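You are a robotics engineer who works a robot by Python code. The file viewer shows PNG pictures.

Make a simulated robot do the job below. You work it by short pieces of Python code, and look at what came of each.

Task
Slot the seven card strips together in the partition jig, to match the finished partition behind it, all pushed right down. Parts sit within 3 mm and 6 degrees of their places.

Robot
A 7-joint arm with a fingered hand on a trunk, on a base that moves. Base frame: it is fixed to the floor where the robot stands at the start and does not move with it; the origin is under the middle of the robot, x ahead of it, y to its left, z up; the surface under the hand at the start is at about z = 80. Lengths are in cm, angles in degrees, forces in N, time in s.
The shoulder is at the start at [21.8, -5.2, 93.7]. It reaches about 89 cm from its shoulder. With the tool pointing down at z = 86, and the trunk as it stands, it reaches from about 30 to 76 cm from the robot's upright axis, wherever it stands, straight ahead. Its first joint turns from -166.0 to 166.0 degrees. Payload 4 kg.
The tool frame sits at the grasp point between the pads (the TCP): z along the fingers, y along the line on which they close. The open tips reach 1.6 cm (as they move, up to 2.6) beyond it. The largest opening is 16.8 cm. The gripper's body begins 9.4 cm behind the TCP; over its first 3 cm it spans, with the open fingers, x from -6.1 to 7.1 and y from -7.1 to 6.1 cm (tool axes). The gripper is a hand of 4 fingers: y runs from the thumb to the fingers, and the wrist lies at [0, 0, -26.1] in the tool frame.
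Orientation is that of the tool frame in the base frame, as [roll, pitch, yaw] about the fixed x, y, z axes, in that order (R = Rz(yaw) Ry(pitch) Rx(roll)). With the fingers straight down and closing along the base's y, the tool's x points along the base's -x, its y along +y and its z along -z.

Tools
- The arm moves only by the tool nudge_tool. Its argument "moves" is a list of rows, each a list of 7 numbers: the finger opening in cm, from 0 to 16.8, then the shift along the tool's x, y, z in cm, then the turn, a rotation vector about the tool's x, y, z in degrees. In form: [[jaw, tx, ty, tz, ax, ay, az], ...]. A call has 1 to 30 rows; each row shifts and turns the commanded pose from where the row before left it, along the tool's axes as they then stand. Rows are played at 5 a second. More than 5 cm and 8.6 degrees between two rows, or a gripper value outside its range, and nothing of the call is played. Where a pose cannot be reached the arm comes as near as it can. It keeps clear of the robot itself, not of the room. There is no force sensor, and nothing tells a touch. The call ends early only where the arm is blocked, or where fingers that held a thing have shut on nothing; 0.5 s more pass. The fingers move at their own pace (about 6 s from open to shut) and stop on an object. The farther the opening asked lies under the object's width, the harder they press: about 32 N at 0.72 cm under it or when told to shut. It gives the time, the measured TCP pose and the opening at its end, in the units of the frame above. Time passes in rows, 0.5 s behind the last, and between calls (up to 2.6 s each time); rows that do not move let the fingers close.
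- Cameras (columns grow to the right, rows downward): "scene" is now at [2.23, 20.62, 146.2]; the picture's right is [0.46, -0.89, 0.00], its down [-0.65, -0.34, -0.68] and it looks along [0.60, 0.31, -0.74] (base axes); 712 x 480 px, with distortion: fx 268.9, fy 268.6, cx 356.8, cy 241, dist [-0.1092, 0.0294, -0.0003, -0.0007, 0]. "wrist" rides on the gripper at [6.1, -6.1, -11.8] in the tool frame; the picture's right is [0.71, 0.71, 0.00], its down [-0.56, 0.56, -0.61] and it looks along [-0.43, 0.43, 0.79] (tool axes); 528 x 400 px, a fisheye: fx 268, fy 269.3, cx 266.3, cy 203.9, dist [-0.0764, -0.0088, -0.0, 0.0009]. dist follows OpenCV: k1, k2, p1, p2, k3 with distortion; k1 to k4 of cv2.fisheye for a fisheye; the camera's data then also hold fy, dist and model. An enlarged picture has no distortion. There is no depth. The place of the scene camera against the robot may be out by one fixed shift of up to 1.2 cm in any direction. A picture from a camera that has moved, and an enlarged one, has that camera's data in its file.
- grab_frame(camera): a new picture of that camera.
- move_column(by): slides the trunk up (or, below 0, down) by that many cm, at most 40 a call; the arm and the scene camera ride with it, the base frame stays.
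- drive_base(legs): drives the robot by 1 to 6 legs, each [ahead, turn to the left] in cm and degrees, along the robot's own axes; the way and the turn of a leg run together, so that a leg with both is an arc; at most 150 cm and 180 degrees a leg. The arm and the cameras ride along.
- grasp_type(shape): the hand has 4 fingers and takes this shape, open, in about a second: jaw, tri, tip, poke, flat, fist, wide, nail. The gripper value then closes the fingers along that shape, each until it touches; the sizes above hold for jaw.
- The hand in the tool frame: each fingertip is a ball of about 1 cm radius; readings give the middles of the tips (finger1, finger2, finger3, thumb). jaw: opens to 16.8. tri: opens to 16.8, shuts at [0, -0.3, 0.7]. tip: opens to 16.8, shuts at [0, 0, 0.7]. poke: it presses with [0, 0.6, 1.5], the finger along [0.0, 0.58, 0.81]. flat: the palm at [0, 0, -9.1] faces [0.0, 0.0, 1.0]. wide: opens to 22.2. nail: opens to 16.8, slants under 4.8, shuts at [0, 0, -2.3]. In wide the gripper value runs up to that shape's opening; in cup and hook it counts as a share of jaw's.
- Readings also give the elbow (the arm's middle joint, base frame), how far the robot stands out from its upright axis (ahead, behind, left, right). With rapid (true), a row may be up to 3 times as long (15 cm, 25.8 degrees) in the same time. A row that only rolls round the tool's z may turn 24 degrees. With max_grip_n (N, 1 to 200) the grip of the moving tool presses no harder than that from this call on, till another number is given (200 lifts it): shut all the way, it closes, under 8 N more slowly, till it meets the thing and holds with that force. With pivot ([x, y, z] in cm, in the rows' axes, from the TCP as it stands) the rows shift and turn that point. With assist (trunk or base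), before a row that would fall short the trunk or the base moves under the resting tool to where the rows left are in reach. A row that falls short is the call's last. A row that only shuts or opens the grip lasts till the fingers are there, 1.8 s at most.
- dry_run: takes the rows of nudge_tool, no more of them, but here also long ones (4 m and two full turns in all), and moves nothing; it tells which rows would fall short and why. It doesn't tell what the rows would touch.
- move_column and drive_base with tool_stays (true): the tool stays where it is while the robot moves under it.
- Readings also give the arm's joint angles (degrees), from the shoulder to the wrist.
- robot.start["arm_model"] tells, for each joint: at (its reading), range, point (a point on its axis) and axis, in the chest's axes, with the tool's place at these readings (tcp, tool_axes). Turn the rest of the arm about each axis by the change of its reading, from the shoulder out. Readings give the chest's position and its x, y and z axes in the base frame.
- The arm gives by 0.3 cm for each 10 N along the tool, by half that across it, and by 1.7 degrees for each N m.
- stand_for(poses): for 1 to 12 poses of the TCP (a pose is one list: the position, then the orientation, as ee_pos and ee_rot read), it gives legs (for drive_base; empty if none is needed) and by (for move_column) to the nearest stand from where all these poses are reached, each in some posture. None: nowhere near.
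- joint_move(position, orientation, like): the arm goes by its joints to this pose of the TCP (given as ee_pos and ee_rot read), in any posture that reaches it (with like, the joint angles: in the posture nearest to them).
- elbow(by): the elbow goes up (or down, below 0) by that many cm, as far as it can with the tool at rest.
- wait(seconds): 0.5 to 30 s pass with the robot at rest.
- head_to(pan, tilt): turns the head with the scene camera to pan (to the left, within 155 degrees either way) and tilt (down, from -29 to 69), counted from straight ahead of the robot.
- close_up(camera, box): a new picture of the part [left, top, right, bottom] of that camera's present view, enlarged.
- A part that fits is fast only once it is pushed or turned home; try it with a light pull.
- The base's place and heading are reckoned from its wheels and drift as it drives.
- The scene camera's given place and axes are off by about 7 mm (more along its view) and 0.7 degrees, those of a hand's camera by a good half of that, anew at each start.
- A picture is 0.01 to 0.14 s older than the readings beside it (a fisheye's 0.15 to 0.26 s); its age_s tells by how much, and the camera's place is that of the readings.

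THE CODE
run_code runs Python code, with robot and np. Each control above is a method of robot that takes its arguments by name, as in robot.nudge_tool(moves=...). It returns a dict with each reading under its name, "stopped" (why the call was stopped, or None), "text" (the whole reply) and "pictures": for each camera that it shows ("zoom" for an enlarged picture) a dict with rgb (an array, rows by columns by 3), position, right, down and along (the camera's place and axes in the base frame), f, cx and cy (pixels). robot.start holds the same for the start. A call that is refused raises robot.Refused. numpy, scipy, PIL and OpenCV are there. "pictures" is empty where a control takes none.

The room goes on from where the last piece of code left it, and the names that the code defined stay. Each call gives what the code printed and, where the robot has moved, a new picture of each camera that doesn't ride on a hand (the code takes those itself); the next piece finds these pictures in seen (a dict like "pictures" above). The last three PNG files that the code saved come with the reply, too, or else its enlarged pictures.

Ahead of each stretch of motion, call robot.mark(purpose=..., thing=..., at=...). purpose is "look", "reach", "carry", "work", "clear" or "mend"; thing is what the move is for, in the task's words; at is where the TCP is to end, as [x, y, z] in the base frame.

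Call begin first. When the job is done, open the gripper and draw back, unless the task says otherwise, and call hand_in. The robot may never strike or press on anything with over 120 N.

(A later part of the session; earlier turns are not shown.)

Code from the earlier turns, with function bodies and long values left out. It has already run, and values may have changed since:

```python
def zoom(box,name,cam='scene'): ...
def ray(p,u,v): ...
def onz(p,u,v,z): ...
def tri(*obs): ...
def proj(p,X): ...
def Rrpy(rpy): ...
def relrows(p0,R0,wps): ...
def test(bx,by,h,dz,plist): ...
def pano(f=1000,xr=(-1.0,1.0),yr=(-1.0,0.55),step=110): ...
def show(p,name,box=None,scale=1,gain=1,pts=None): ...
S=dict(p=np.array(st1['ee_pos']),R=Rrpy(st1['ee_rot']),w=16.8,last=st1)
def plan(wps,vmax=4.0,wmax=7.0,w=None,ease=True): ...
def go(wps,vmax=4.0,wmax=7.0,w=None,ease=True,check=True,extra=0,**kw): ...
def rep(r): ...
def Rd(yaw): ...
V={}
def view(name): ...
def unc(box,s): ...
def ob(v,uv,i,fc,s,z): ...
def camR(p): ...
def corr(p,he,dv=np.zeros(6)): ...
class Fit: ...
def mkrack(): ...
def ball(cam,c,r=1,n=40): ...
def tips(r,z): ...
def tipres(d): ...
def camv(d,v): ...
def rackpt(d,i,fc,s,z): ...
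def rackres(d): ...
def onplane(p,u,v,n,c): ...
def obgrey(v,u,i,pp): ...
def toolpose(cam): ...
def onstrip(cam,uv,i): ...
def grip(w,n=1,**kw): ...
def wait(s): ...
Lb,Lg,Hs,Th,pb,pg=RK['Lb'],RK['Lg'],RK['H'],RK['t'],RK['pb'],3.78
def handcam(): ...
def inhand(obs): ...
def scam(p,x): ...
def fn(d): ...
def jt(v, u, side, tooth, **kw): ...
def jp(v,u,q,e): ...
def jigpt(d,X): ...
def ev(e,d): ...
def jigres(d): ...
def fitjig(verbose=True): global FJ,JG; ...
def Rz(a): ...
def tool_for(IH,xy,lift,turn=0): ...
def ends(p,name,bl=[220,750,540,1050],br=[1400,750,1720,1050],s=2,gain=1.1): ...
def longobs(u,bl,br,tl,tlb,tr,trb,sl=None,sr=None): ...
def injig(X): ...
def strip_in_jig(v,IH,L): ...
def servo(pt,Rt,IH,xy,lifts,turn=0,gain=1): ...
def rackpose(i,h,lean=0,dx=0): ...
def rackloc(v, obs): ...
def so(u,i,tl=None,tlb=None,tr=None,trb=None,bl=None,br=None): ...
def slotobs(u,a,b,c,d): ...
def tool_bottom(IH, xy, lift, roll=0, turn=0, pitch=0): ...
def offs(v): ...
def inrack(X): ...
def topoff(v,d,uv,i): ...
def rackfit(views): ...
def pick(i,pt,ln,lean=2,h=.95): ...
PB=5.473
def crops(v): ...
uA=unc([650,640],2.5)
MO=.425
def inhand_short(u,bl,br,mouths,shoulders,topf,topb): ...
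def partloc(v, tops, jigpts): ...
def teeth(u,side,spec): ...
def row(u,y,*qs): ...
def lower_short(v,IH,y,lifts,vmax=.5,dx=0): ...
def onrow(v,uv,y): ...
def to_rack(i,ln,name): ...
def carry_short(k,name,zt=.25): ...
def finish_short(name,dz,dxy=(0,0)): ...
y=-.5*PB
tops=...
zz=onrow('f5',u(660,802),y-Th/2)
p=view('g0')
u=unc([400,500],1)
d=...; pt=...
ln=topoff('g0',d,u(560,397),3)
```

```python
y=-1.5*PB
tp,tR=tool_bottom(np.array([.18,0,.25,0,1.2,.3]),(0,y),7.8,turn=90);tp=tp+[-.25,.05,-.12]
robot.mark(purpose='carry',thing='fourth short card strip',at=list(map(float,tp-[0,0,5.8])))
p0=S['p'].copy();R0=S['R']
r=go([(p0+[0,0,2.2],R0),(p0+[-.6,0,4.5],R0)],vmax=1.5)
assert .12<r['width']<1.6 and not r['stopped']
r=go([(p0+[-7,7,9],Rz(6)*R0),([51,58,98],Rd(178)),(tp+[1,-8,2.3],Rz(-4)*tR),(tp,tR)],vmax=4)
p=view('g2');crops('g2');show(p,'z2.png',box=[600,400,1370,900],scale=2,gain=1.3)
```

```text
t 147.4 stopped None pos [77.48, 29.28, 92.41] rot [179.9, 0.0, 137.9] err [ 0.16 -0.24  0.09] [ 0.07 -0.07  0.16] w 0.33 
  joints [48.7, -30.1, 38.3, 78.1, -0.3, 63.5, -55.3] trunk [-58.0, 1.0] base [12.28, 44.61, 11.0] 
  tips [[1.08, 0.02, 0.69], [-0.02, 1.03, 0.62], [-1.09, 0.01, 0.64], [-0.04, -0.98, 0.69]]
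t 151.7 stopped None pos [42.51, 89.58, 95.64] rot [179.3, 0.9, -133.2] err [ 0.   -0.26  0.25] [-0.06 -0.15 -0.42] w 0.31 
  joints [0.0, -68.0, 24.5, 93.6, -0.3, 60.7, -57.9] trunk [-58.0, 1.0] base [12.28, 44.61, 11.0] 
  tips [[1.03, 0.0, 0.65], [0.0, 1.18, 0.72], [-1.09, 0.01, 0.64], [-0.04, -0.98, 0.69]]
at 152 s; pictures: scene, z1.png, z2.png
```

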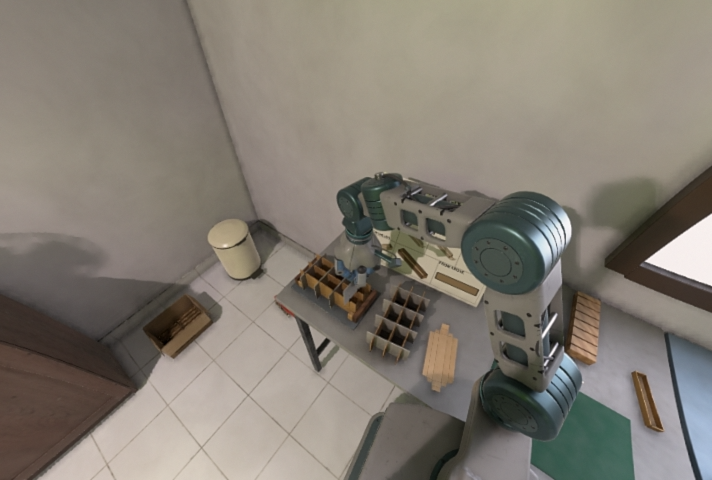

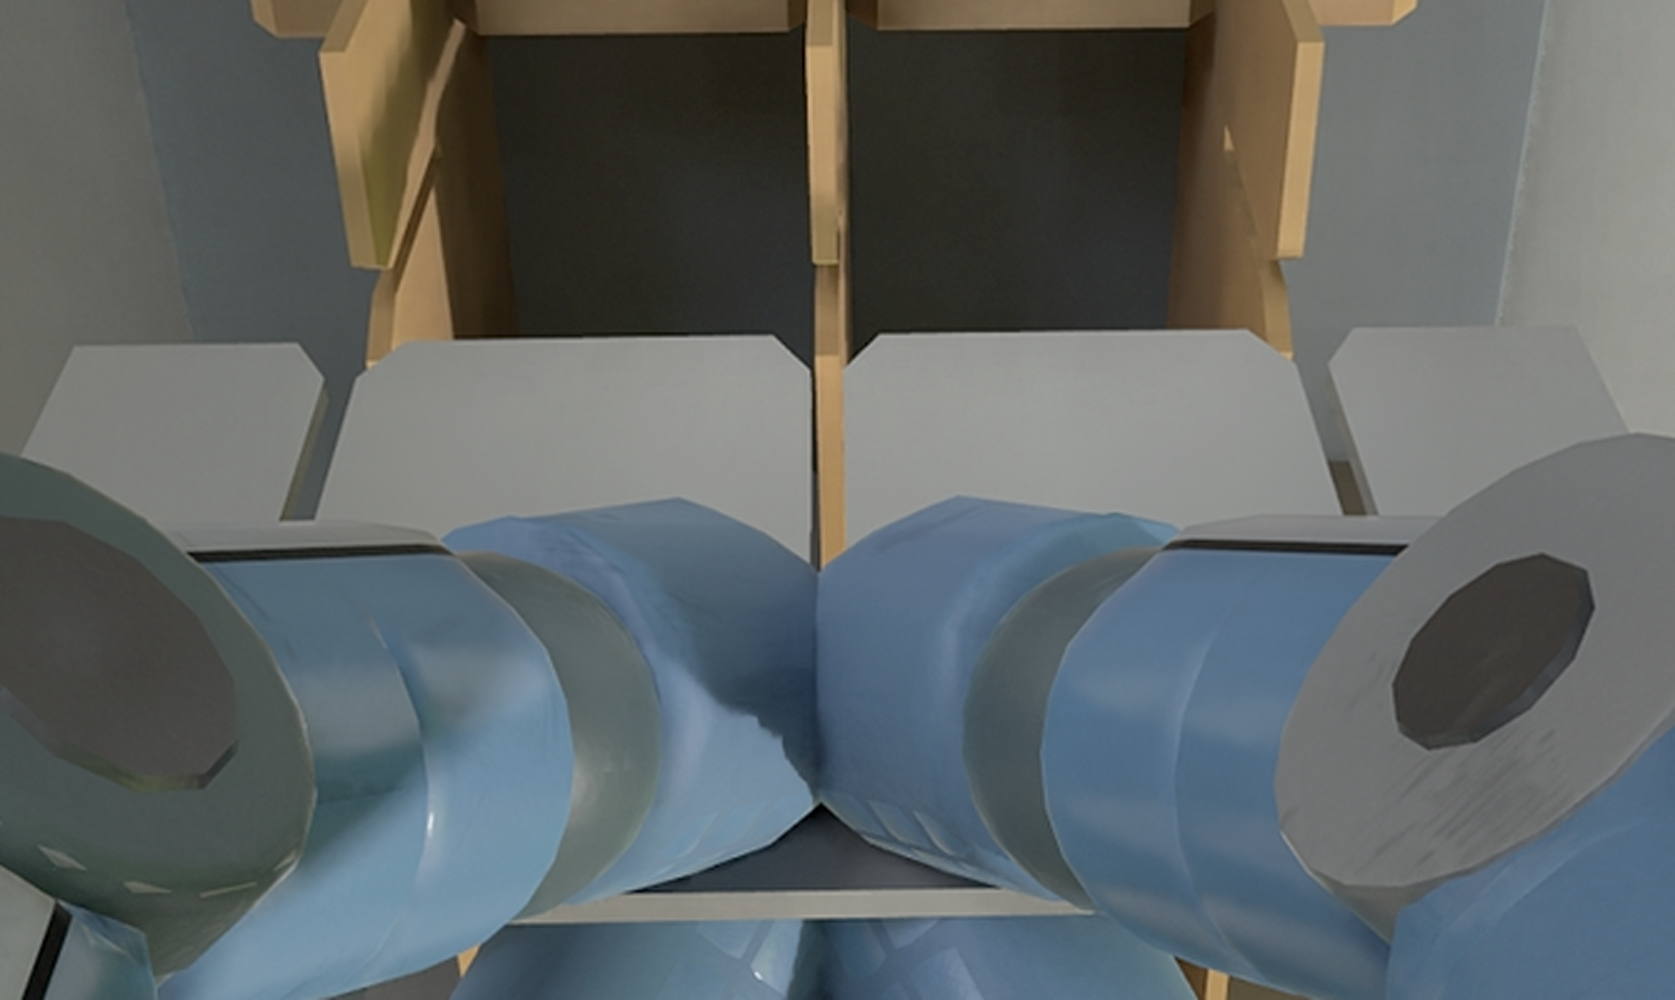

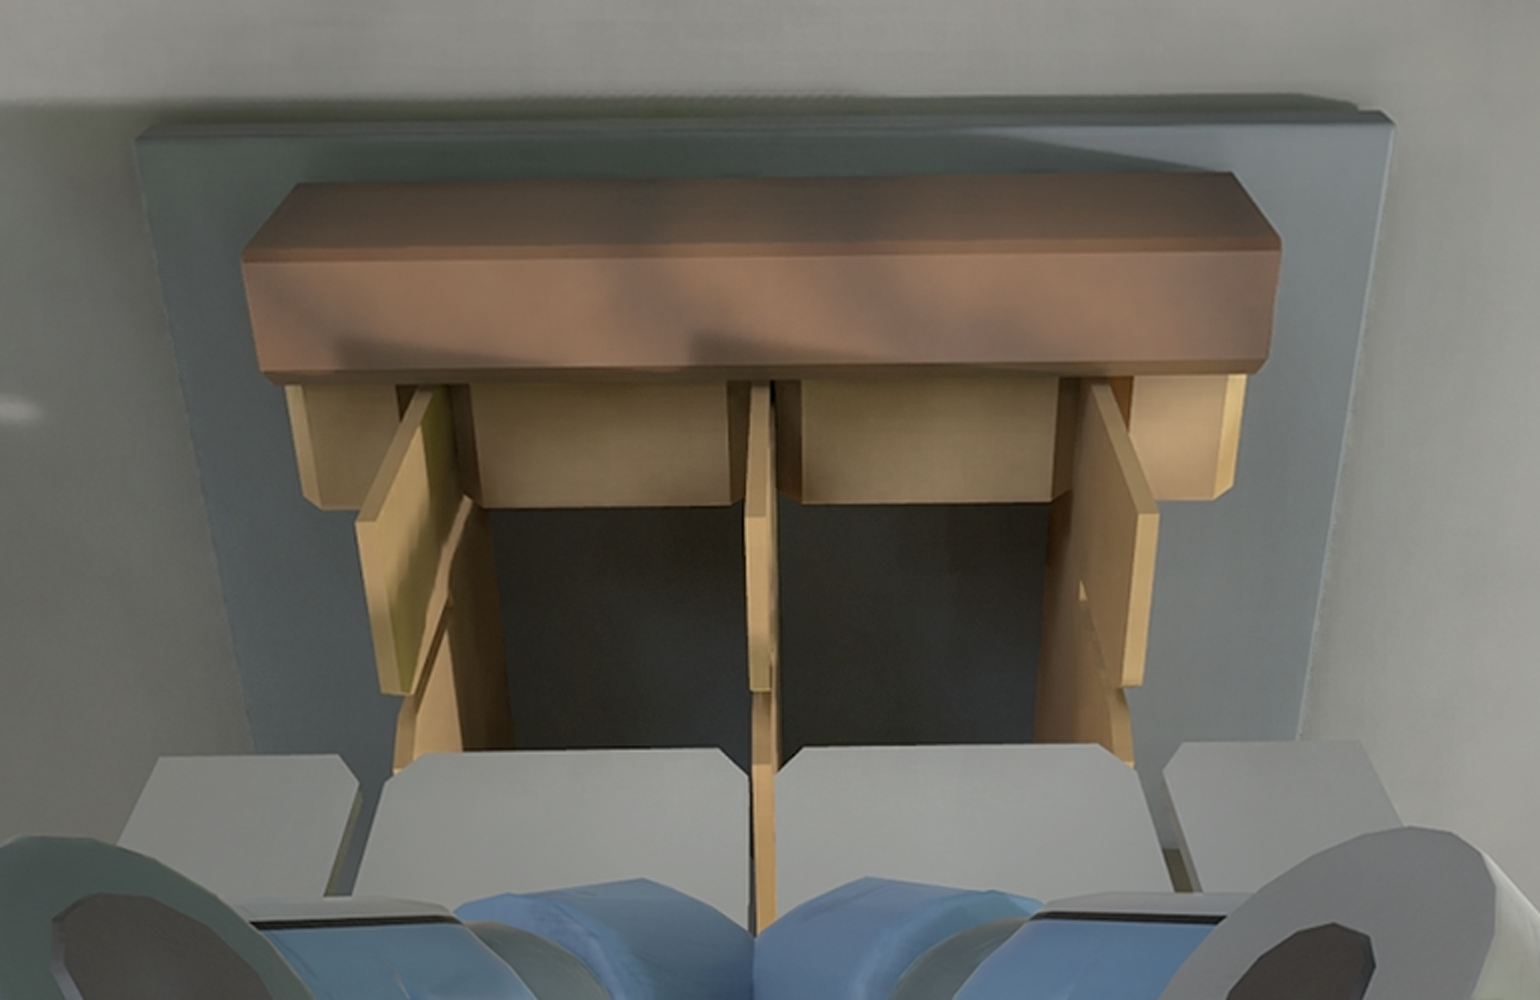

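```python
uC=unc([600,400],2)
tops=row(uA,-Lb,(332,52),(819,46),(1311,42))+row(uA,y-MO,(364,266),(826,261),(1290,256))+row(uA,y+MO,(378,360),(828,355),(1280,350))
jpts=[(uA(1226,127),[-pg+Th/2,y-.125,3.41]),(uC(261,371),[JG['xe'],-JG['y1'],JG['hs']]),(uC(1268,359),[-JG['xe'],-JG['y1'],JG['hs']]),(uC(297,184),[JG['xe'],-JG['y2'],0]),(uC(1231,173),[-JG['xe'],-JG['y2'],0])]+teeth(uA,-1,{0:dict(tin=(1393,24)),1:dict(tin=(1190,27),tif=(880,30)),2:dict(tin=(787,32),tif=(479,35)),3:dict(tif=(278,37))})
d=partloc('g2',tops,jpts)
IH=inhand_short(uA,(75,347),(1576,325),[(297,344),(403,342),(774,336),(880,334),(1248,330),(1354,328)],[(325,379),(358,378),(811,371),(844,370),(1295,364),(1328,363)],[(640,893),(1000,888)],[(520,924),(1090,914)])
pt,Rt=strip_in_jig('g2',IH,Lg);print(offs('g2')[0],offs('g2')[1].as_rotvec(degrees=True))
assert np.abs((tool_bottom(IH,(0,y),7.8,turn=90)[0]-pt)).max()<.4
r=lower_short('g2',IH,y,[7.1,4.4],dx=-.04)
p=view('g3');show(p,'z1.png',box=[650,640,1320,1040],scale=2.5,gain=1.3)
```

```text
{'v': array([ 0.08, -0.  ,  0.01,  0.01,  0.04, -0.01]), 'lean': array([0.  , 0.02, 0.03]), 'dy': array([-0.02, -0.03, -0.03])} sd [0.05 0.04 0.02 0.09 0.1  0.06] res 1.9522834873402533
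in hand [ 0.2   0.08  0.21 -0.82  2.1   0.39] sd [0.01 0.03 0.02 0.22 0.07 0.12] max res 0.8847930033749364
corners in jig
 [[ 5.99 -8.39  7.94]
 [-5.99 -8.35  7.74]
 [ 5.87 -8.29 14.84]
 [-6.11 -8.25 14.63]]
[-0.21  0.13 -0.19] [-0.1   0.15  0.3 ]
t 153.8 stopped None pos [42.65, 89.83, 92.11] rot [177.6, 0.8, -132.6] err [ 0.07 -0.08  0.16] [ 0.26  0.17 -0.01] w 0.28 
  joints [1.3, -68.0, 27.8, 95.9, -2.7, 54.4, -57.5] trunk [-58.0, 1.0] base [12.28, 44.61, 11.0] 
  tips [[1.03, 0.0, 0.65], [0.0, 1.18, 0.72], [-1.09, 0.01, 0.64], [-0.02, -0.88, 0.75]]
at 154 s; pictures: scene, z1.png
```

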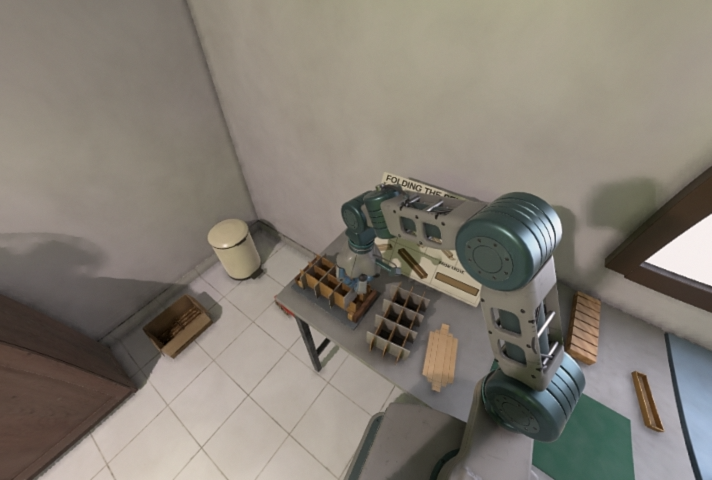

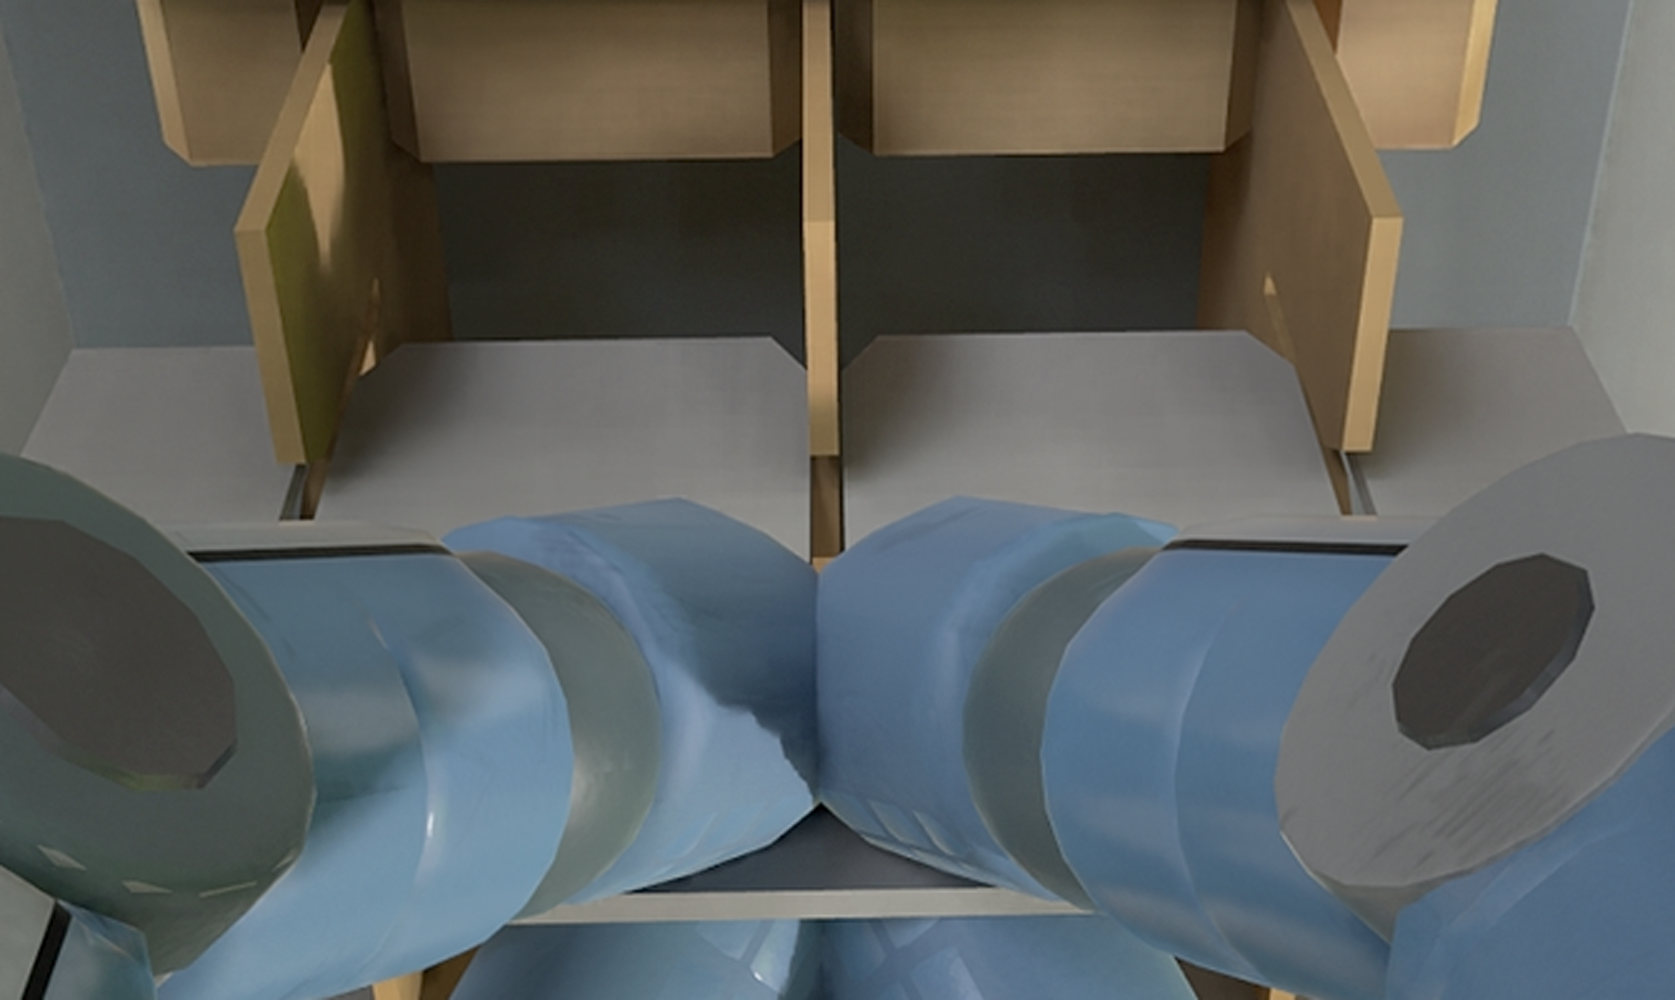

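```python
r=finish_short('fourth short card strip',2.55,(.02,0))
p=view('g5');show(p,'z1.png',box=[500,400,1500,1200],scale=1.5,gain=1.3)
```

```text
t 155.5 stopped None pos [42.79, 89.88, 89.54] rot [177.6, 0.8, -132.6] err [ 0.19 -0.03  0.14] [ 0.26  0.17 -0.01] w 0.3 
  joints [1.4, -68.1, 30.6, 97.1, -2.5, 50.4, -57.8] trunk [-58.0, 1.0] base [12.28, 44.61, 11.0] 
  tips [[1.06, 0.04, 0.64], [0.0, 1.18, 0.72], [-1.09, 0.01, 0.64], [0.01, -1.07, 0.7]]
t 156.8 stopped None pos [42.79, 89.87, 89.55] rot [177.6, 0.8, -132.6] err [ 0.19 -0.04  0.15] [ 0.26  0.17 -0.01] w 2.77 
  joints [1.4, -68.2, 30.6, 97.1, -2.5, 50.4, -57.8] trunk [-58.0, 1.0] base [12.28, 44.61, 11.0] 
  tips [[2.34, 0.03, 0.56], [0.05, 2.31, 0.77], [-2.24, -0.05, 0.6], [0.06, -2.31, 0.69]]
at 157 s; pictures: scene, z1.png
```

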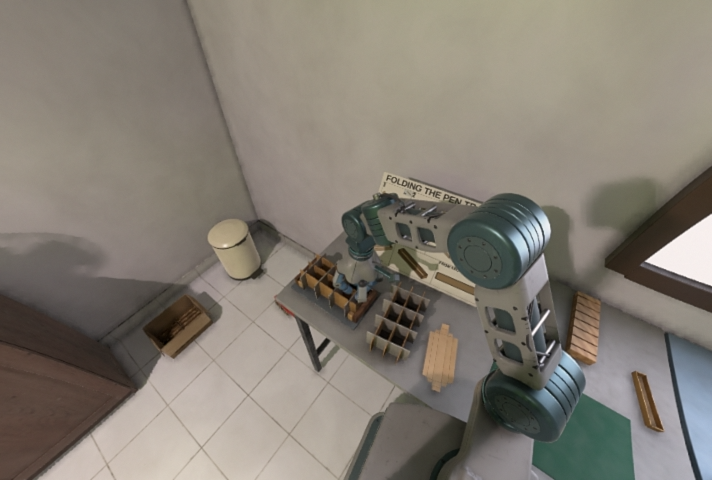

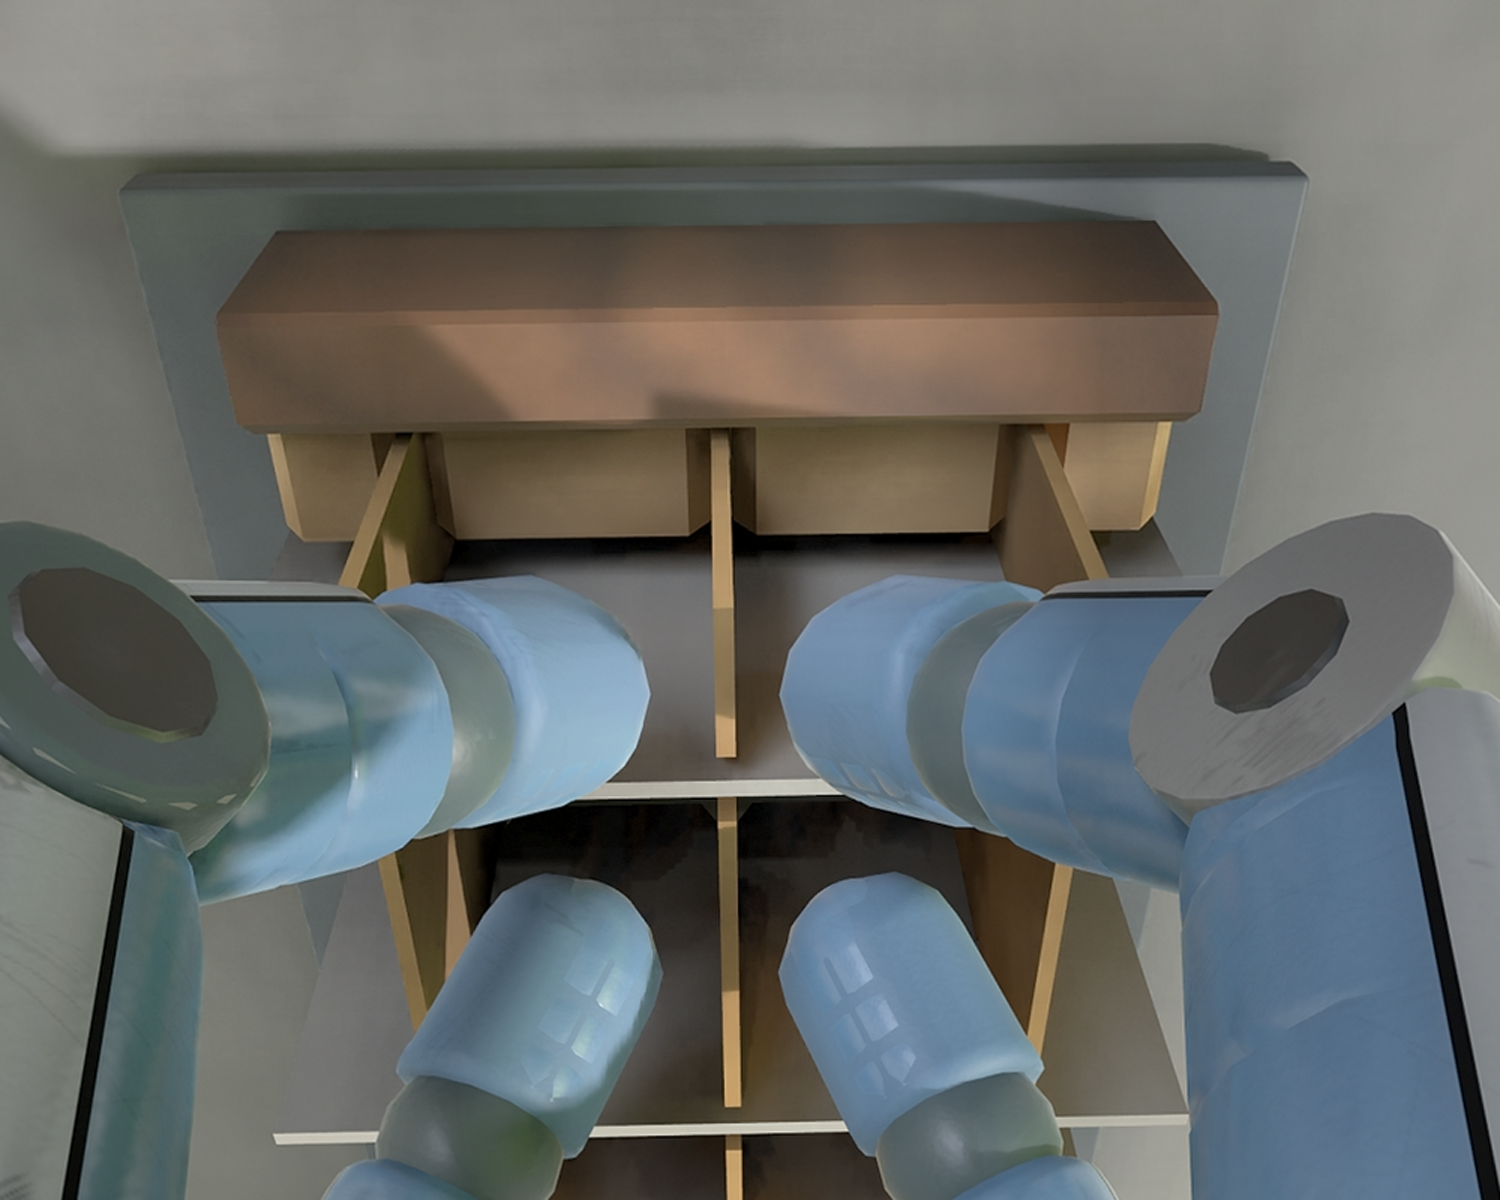

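```python
robot.mark(purpose='clear',thing='partition in the jig',at=[45,80,107])
rows,pts=plan([(S['p']+[0,-.3,4],S['R']),([45,80,107],Rd(227.5))],vmax=3)
for i,r_ in enumerate(rows):
    if pts[i][1][2]>94: r_[0]=16.8
rows=[[float(x) for x in r_] for r_ in rows]+[[16.8,0,0,0,0,0,0]]
print(robot.dry_run(moves=rows)['text'][:40])
r=robot.nudge_tool(moves=rows);S.update(p=np.array(pts[-1][1]),R=pts[-1][2],w=16.8,last=r);rep(r)
p=view('end');show(p,'z1.png',scale=.6,gain=1.2)
ze=zoom([288,245,388,330],'z2.png')
zw=zoom([195,185,335,325],'z3.png','wrist')
```

```text
every row is in reach
fingertips at the 
t 159.3 stopped None pos [45.05, 79.86, 107.0] rot [179.7, 0.1, -132.6] err [ 0.05 -0.14 -0.  ] [ 0.28  0.15 -0.1 ] w 16.77 
  joints [6.7, -68.1, 4.5, 97.2, -1.3, 78.1, -63.8] trunk [-58.0, 1.0] base [12.28, 44.61, 11.0] 
  tips [[9.4, 0.02, 0.74], [-0.04, 9.33, 0.65], [-9.43, -0.02, 0.72], [0.03, -9.39, 0.64]]
at 159 s; pictures: scene, z1.png, z2.png, z3.png
```

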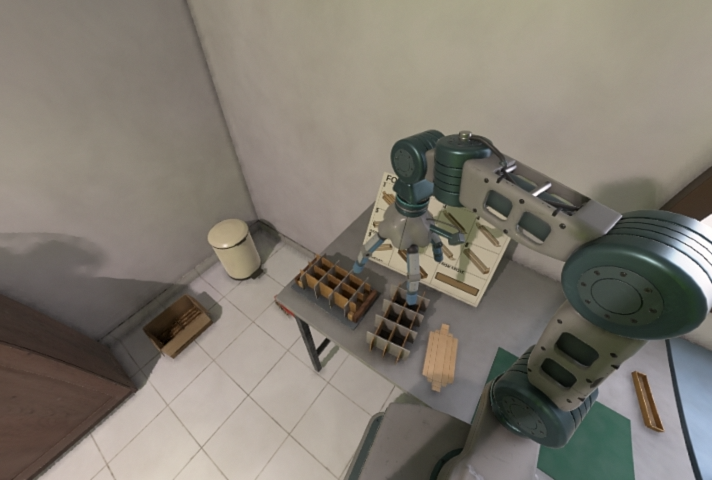

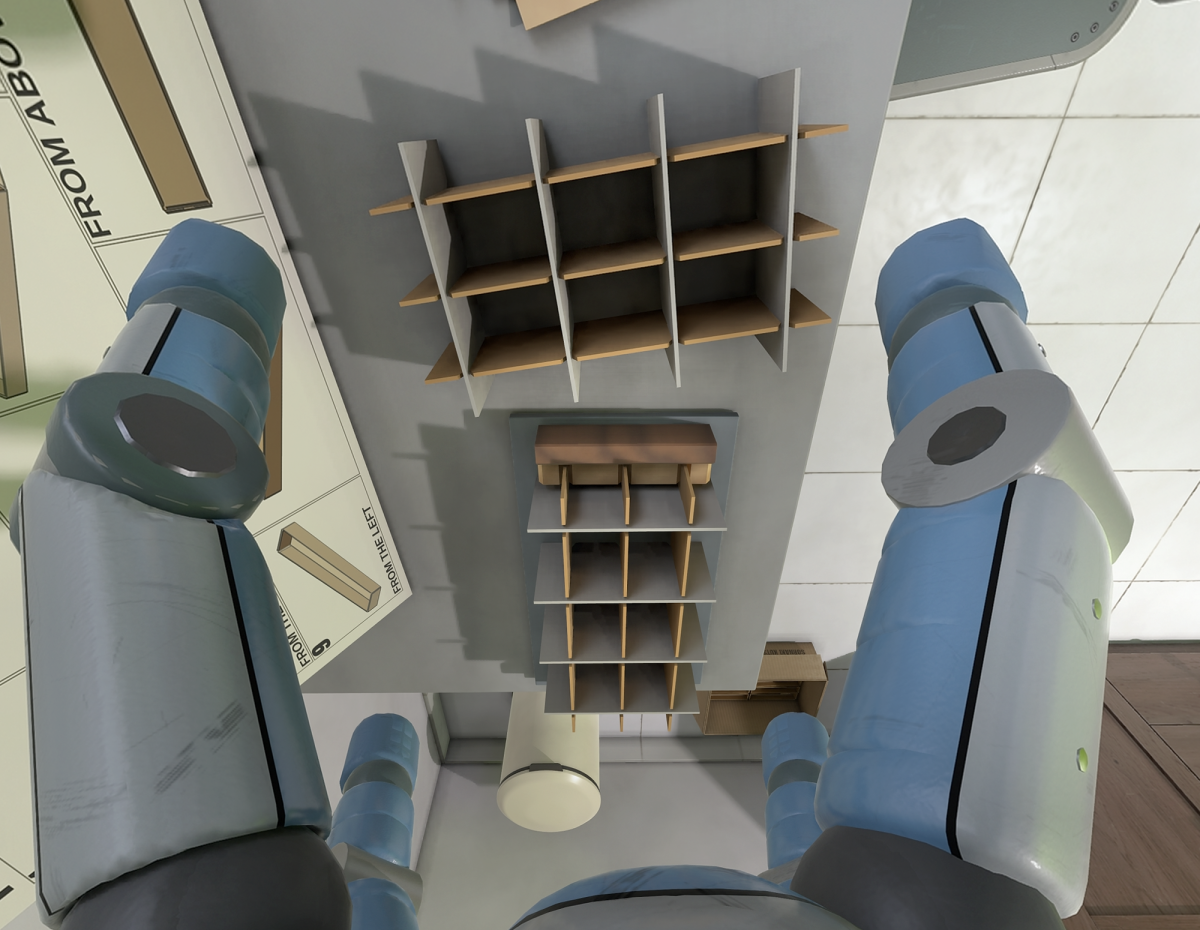

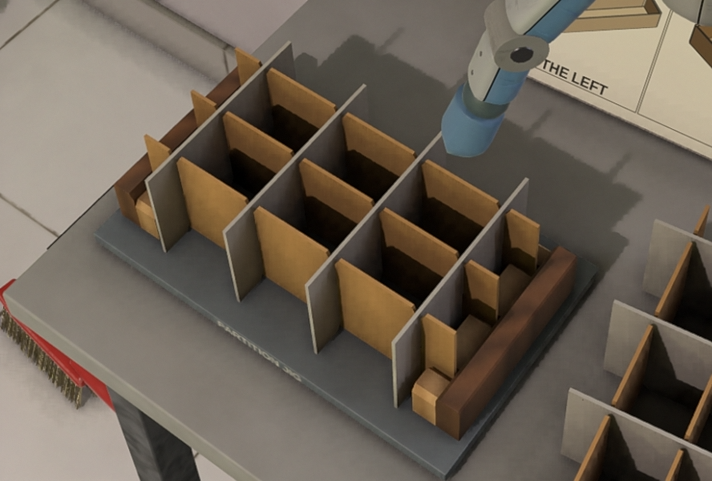

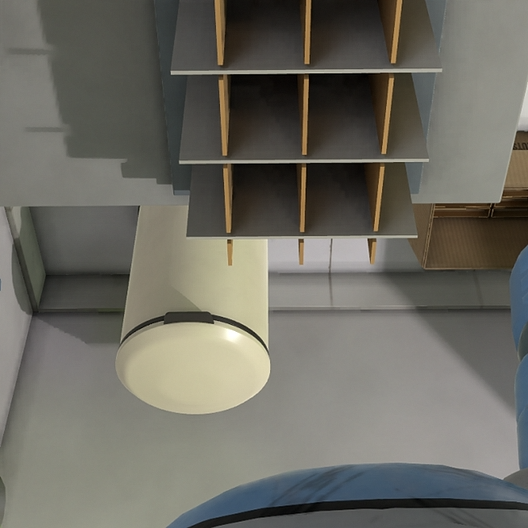

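```python
show(V['end'],'z1.png',box=[830,670,1250,1240],scale=2.5,gain=1.3)
```

```text
at 159 s; pictures: z1.png
```

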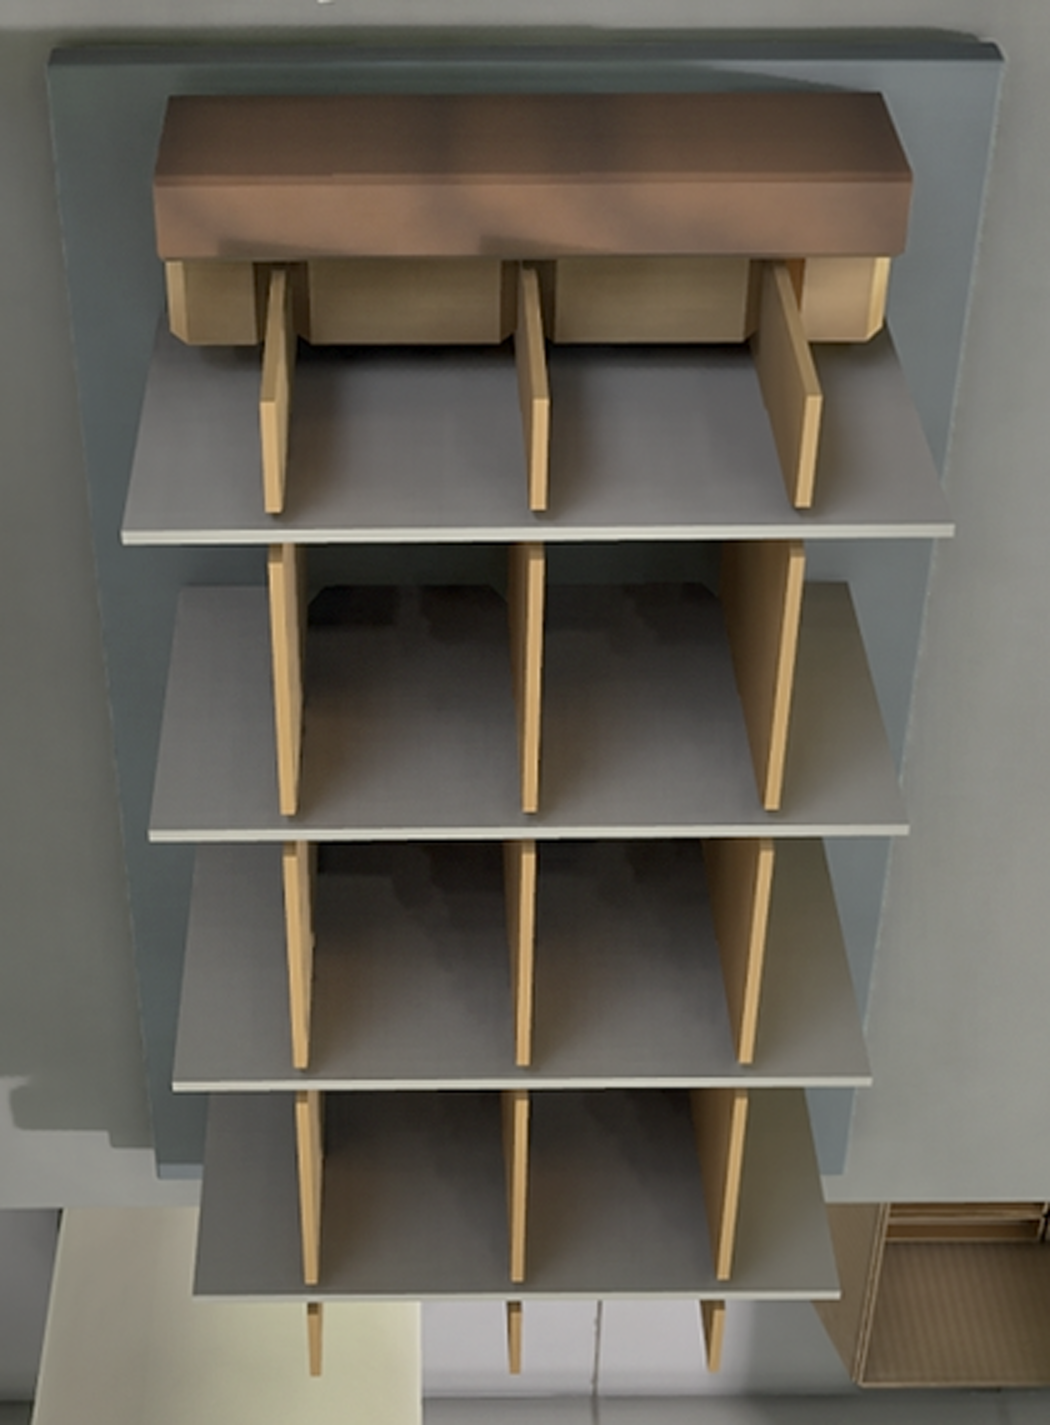

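```python
u=unc([830,670],2.5);J=JG
jpts=[(u(168,97),[J['xe'],-J['y2'],0]),(u(881,93),[-J['xe'],-J['y2'],0]),(u(48,67),[J['xp'],-J['yp'],0]),(u(1004,62),[-J['xp'],-J['yp'],0]),(u(158,1179),[J['xp'],J['yp'],0]),(u(844,1174),[-J['xp'],J['yp'],0]),(u(159,256),[J['xe'],-J['y1'],J['hs']]),(u(905,251),[-J['xe'],-J['y1'],J['hs']])]+teeth(u,-1,{0:dict(tin=(866,341)),1:dict(tin=(744,341),tif=(555,342)),2:dict(tin=(500,343),tif=(312,344)),3:dict(tif=(189,345))})
d=partloc('end',[],jpts)
for y,qs in zip(np.array([-1.5,-.5,.5,1.5])*PB,[[(121,531),(955,523)],[(148,831),(910,824)],[(173,1082),(873,1077)],[(193,1295),(841,1291)]]):
    print('grey',round(y,2),[onrow('end',u(*q),y-Th/2) for q in qs])
for y,qs in [(-Lb,[(268,402),(541,399),(814,396)]),(Lb,[(315,1375),(514,1373),(713,1371)])]:
    print('brown ends',round(y,2),[onrow('end',u(*q),y) for q in qs])
print('nominal top',Hs,'half length',Lg,'pitch',pg)
```

```text
{'v': array([ 0.08,  0.06, -0.15, -0.  ,  0.  , -0.  ]), 'lean': array([0., 0., 0.]), 'dy': array([0., 0., 0.])} sd [0.06 0.04 0.05 0.07 0.09 0.05] res 1.7387561718986717
grey -8.21 [array([ 5.99, -8.32,  6.97]), array([-5.99, -8.32,  6.9 ])]
grey -2.74 [array([ 5.99, -2.84,  7.01]), array([-5.98, -2.84,  6.96])]
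grey 2.74 [array([5.96, 2.63, 7.  ]), array([-5.98,  2.63,  7.  ])]
grey 8.21 [array([5.96, 8.1 , 6.98]), array([-5.98,  8.1 ,  6.99])]
brown ends -10.42 [array([  3.79, -10.42,   7.03]), array([  0.02, -10.42,   7.  ]), array([ -3.76, -10.42,   6.96])]
brown ends 10.42 [array([ 3.78, 10.42,  6.97]), array([ 0.  , 10.42,  6.96]), array([-3.79, 10.42,  6.94])]
nominal top 6.89664265988226 half length 5.989552173764436 pitch 3.78
at 159 s; pictures: none, as the robot has not moved
```

Request:
hand_in()

```text
Handed in.
```

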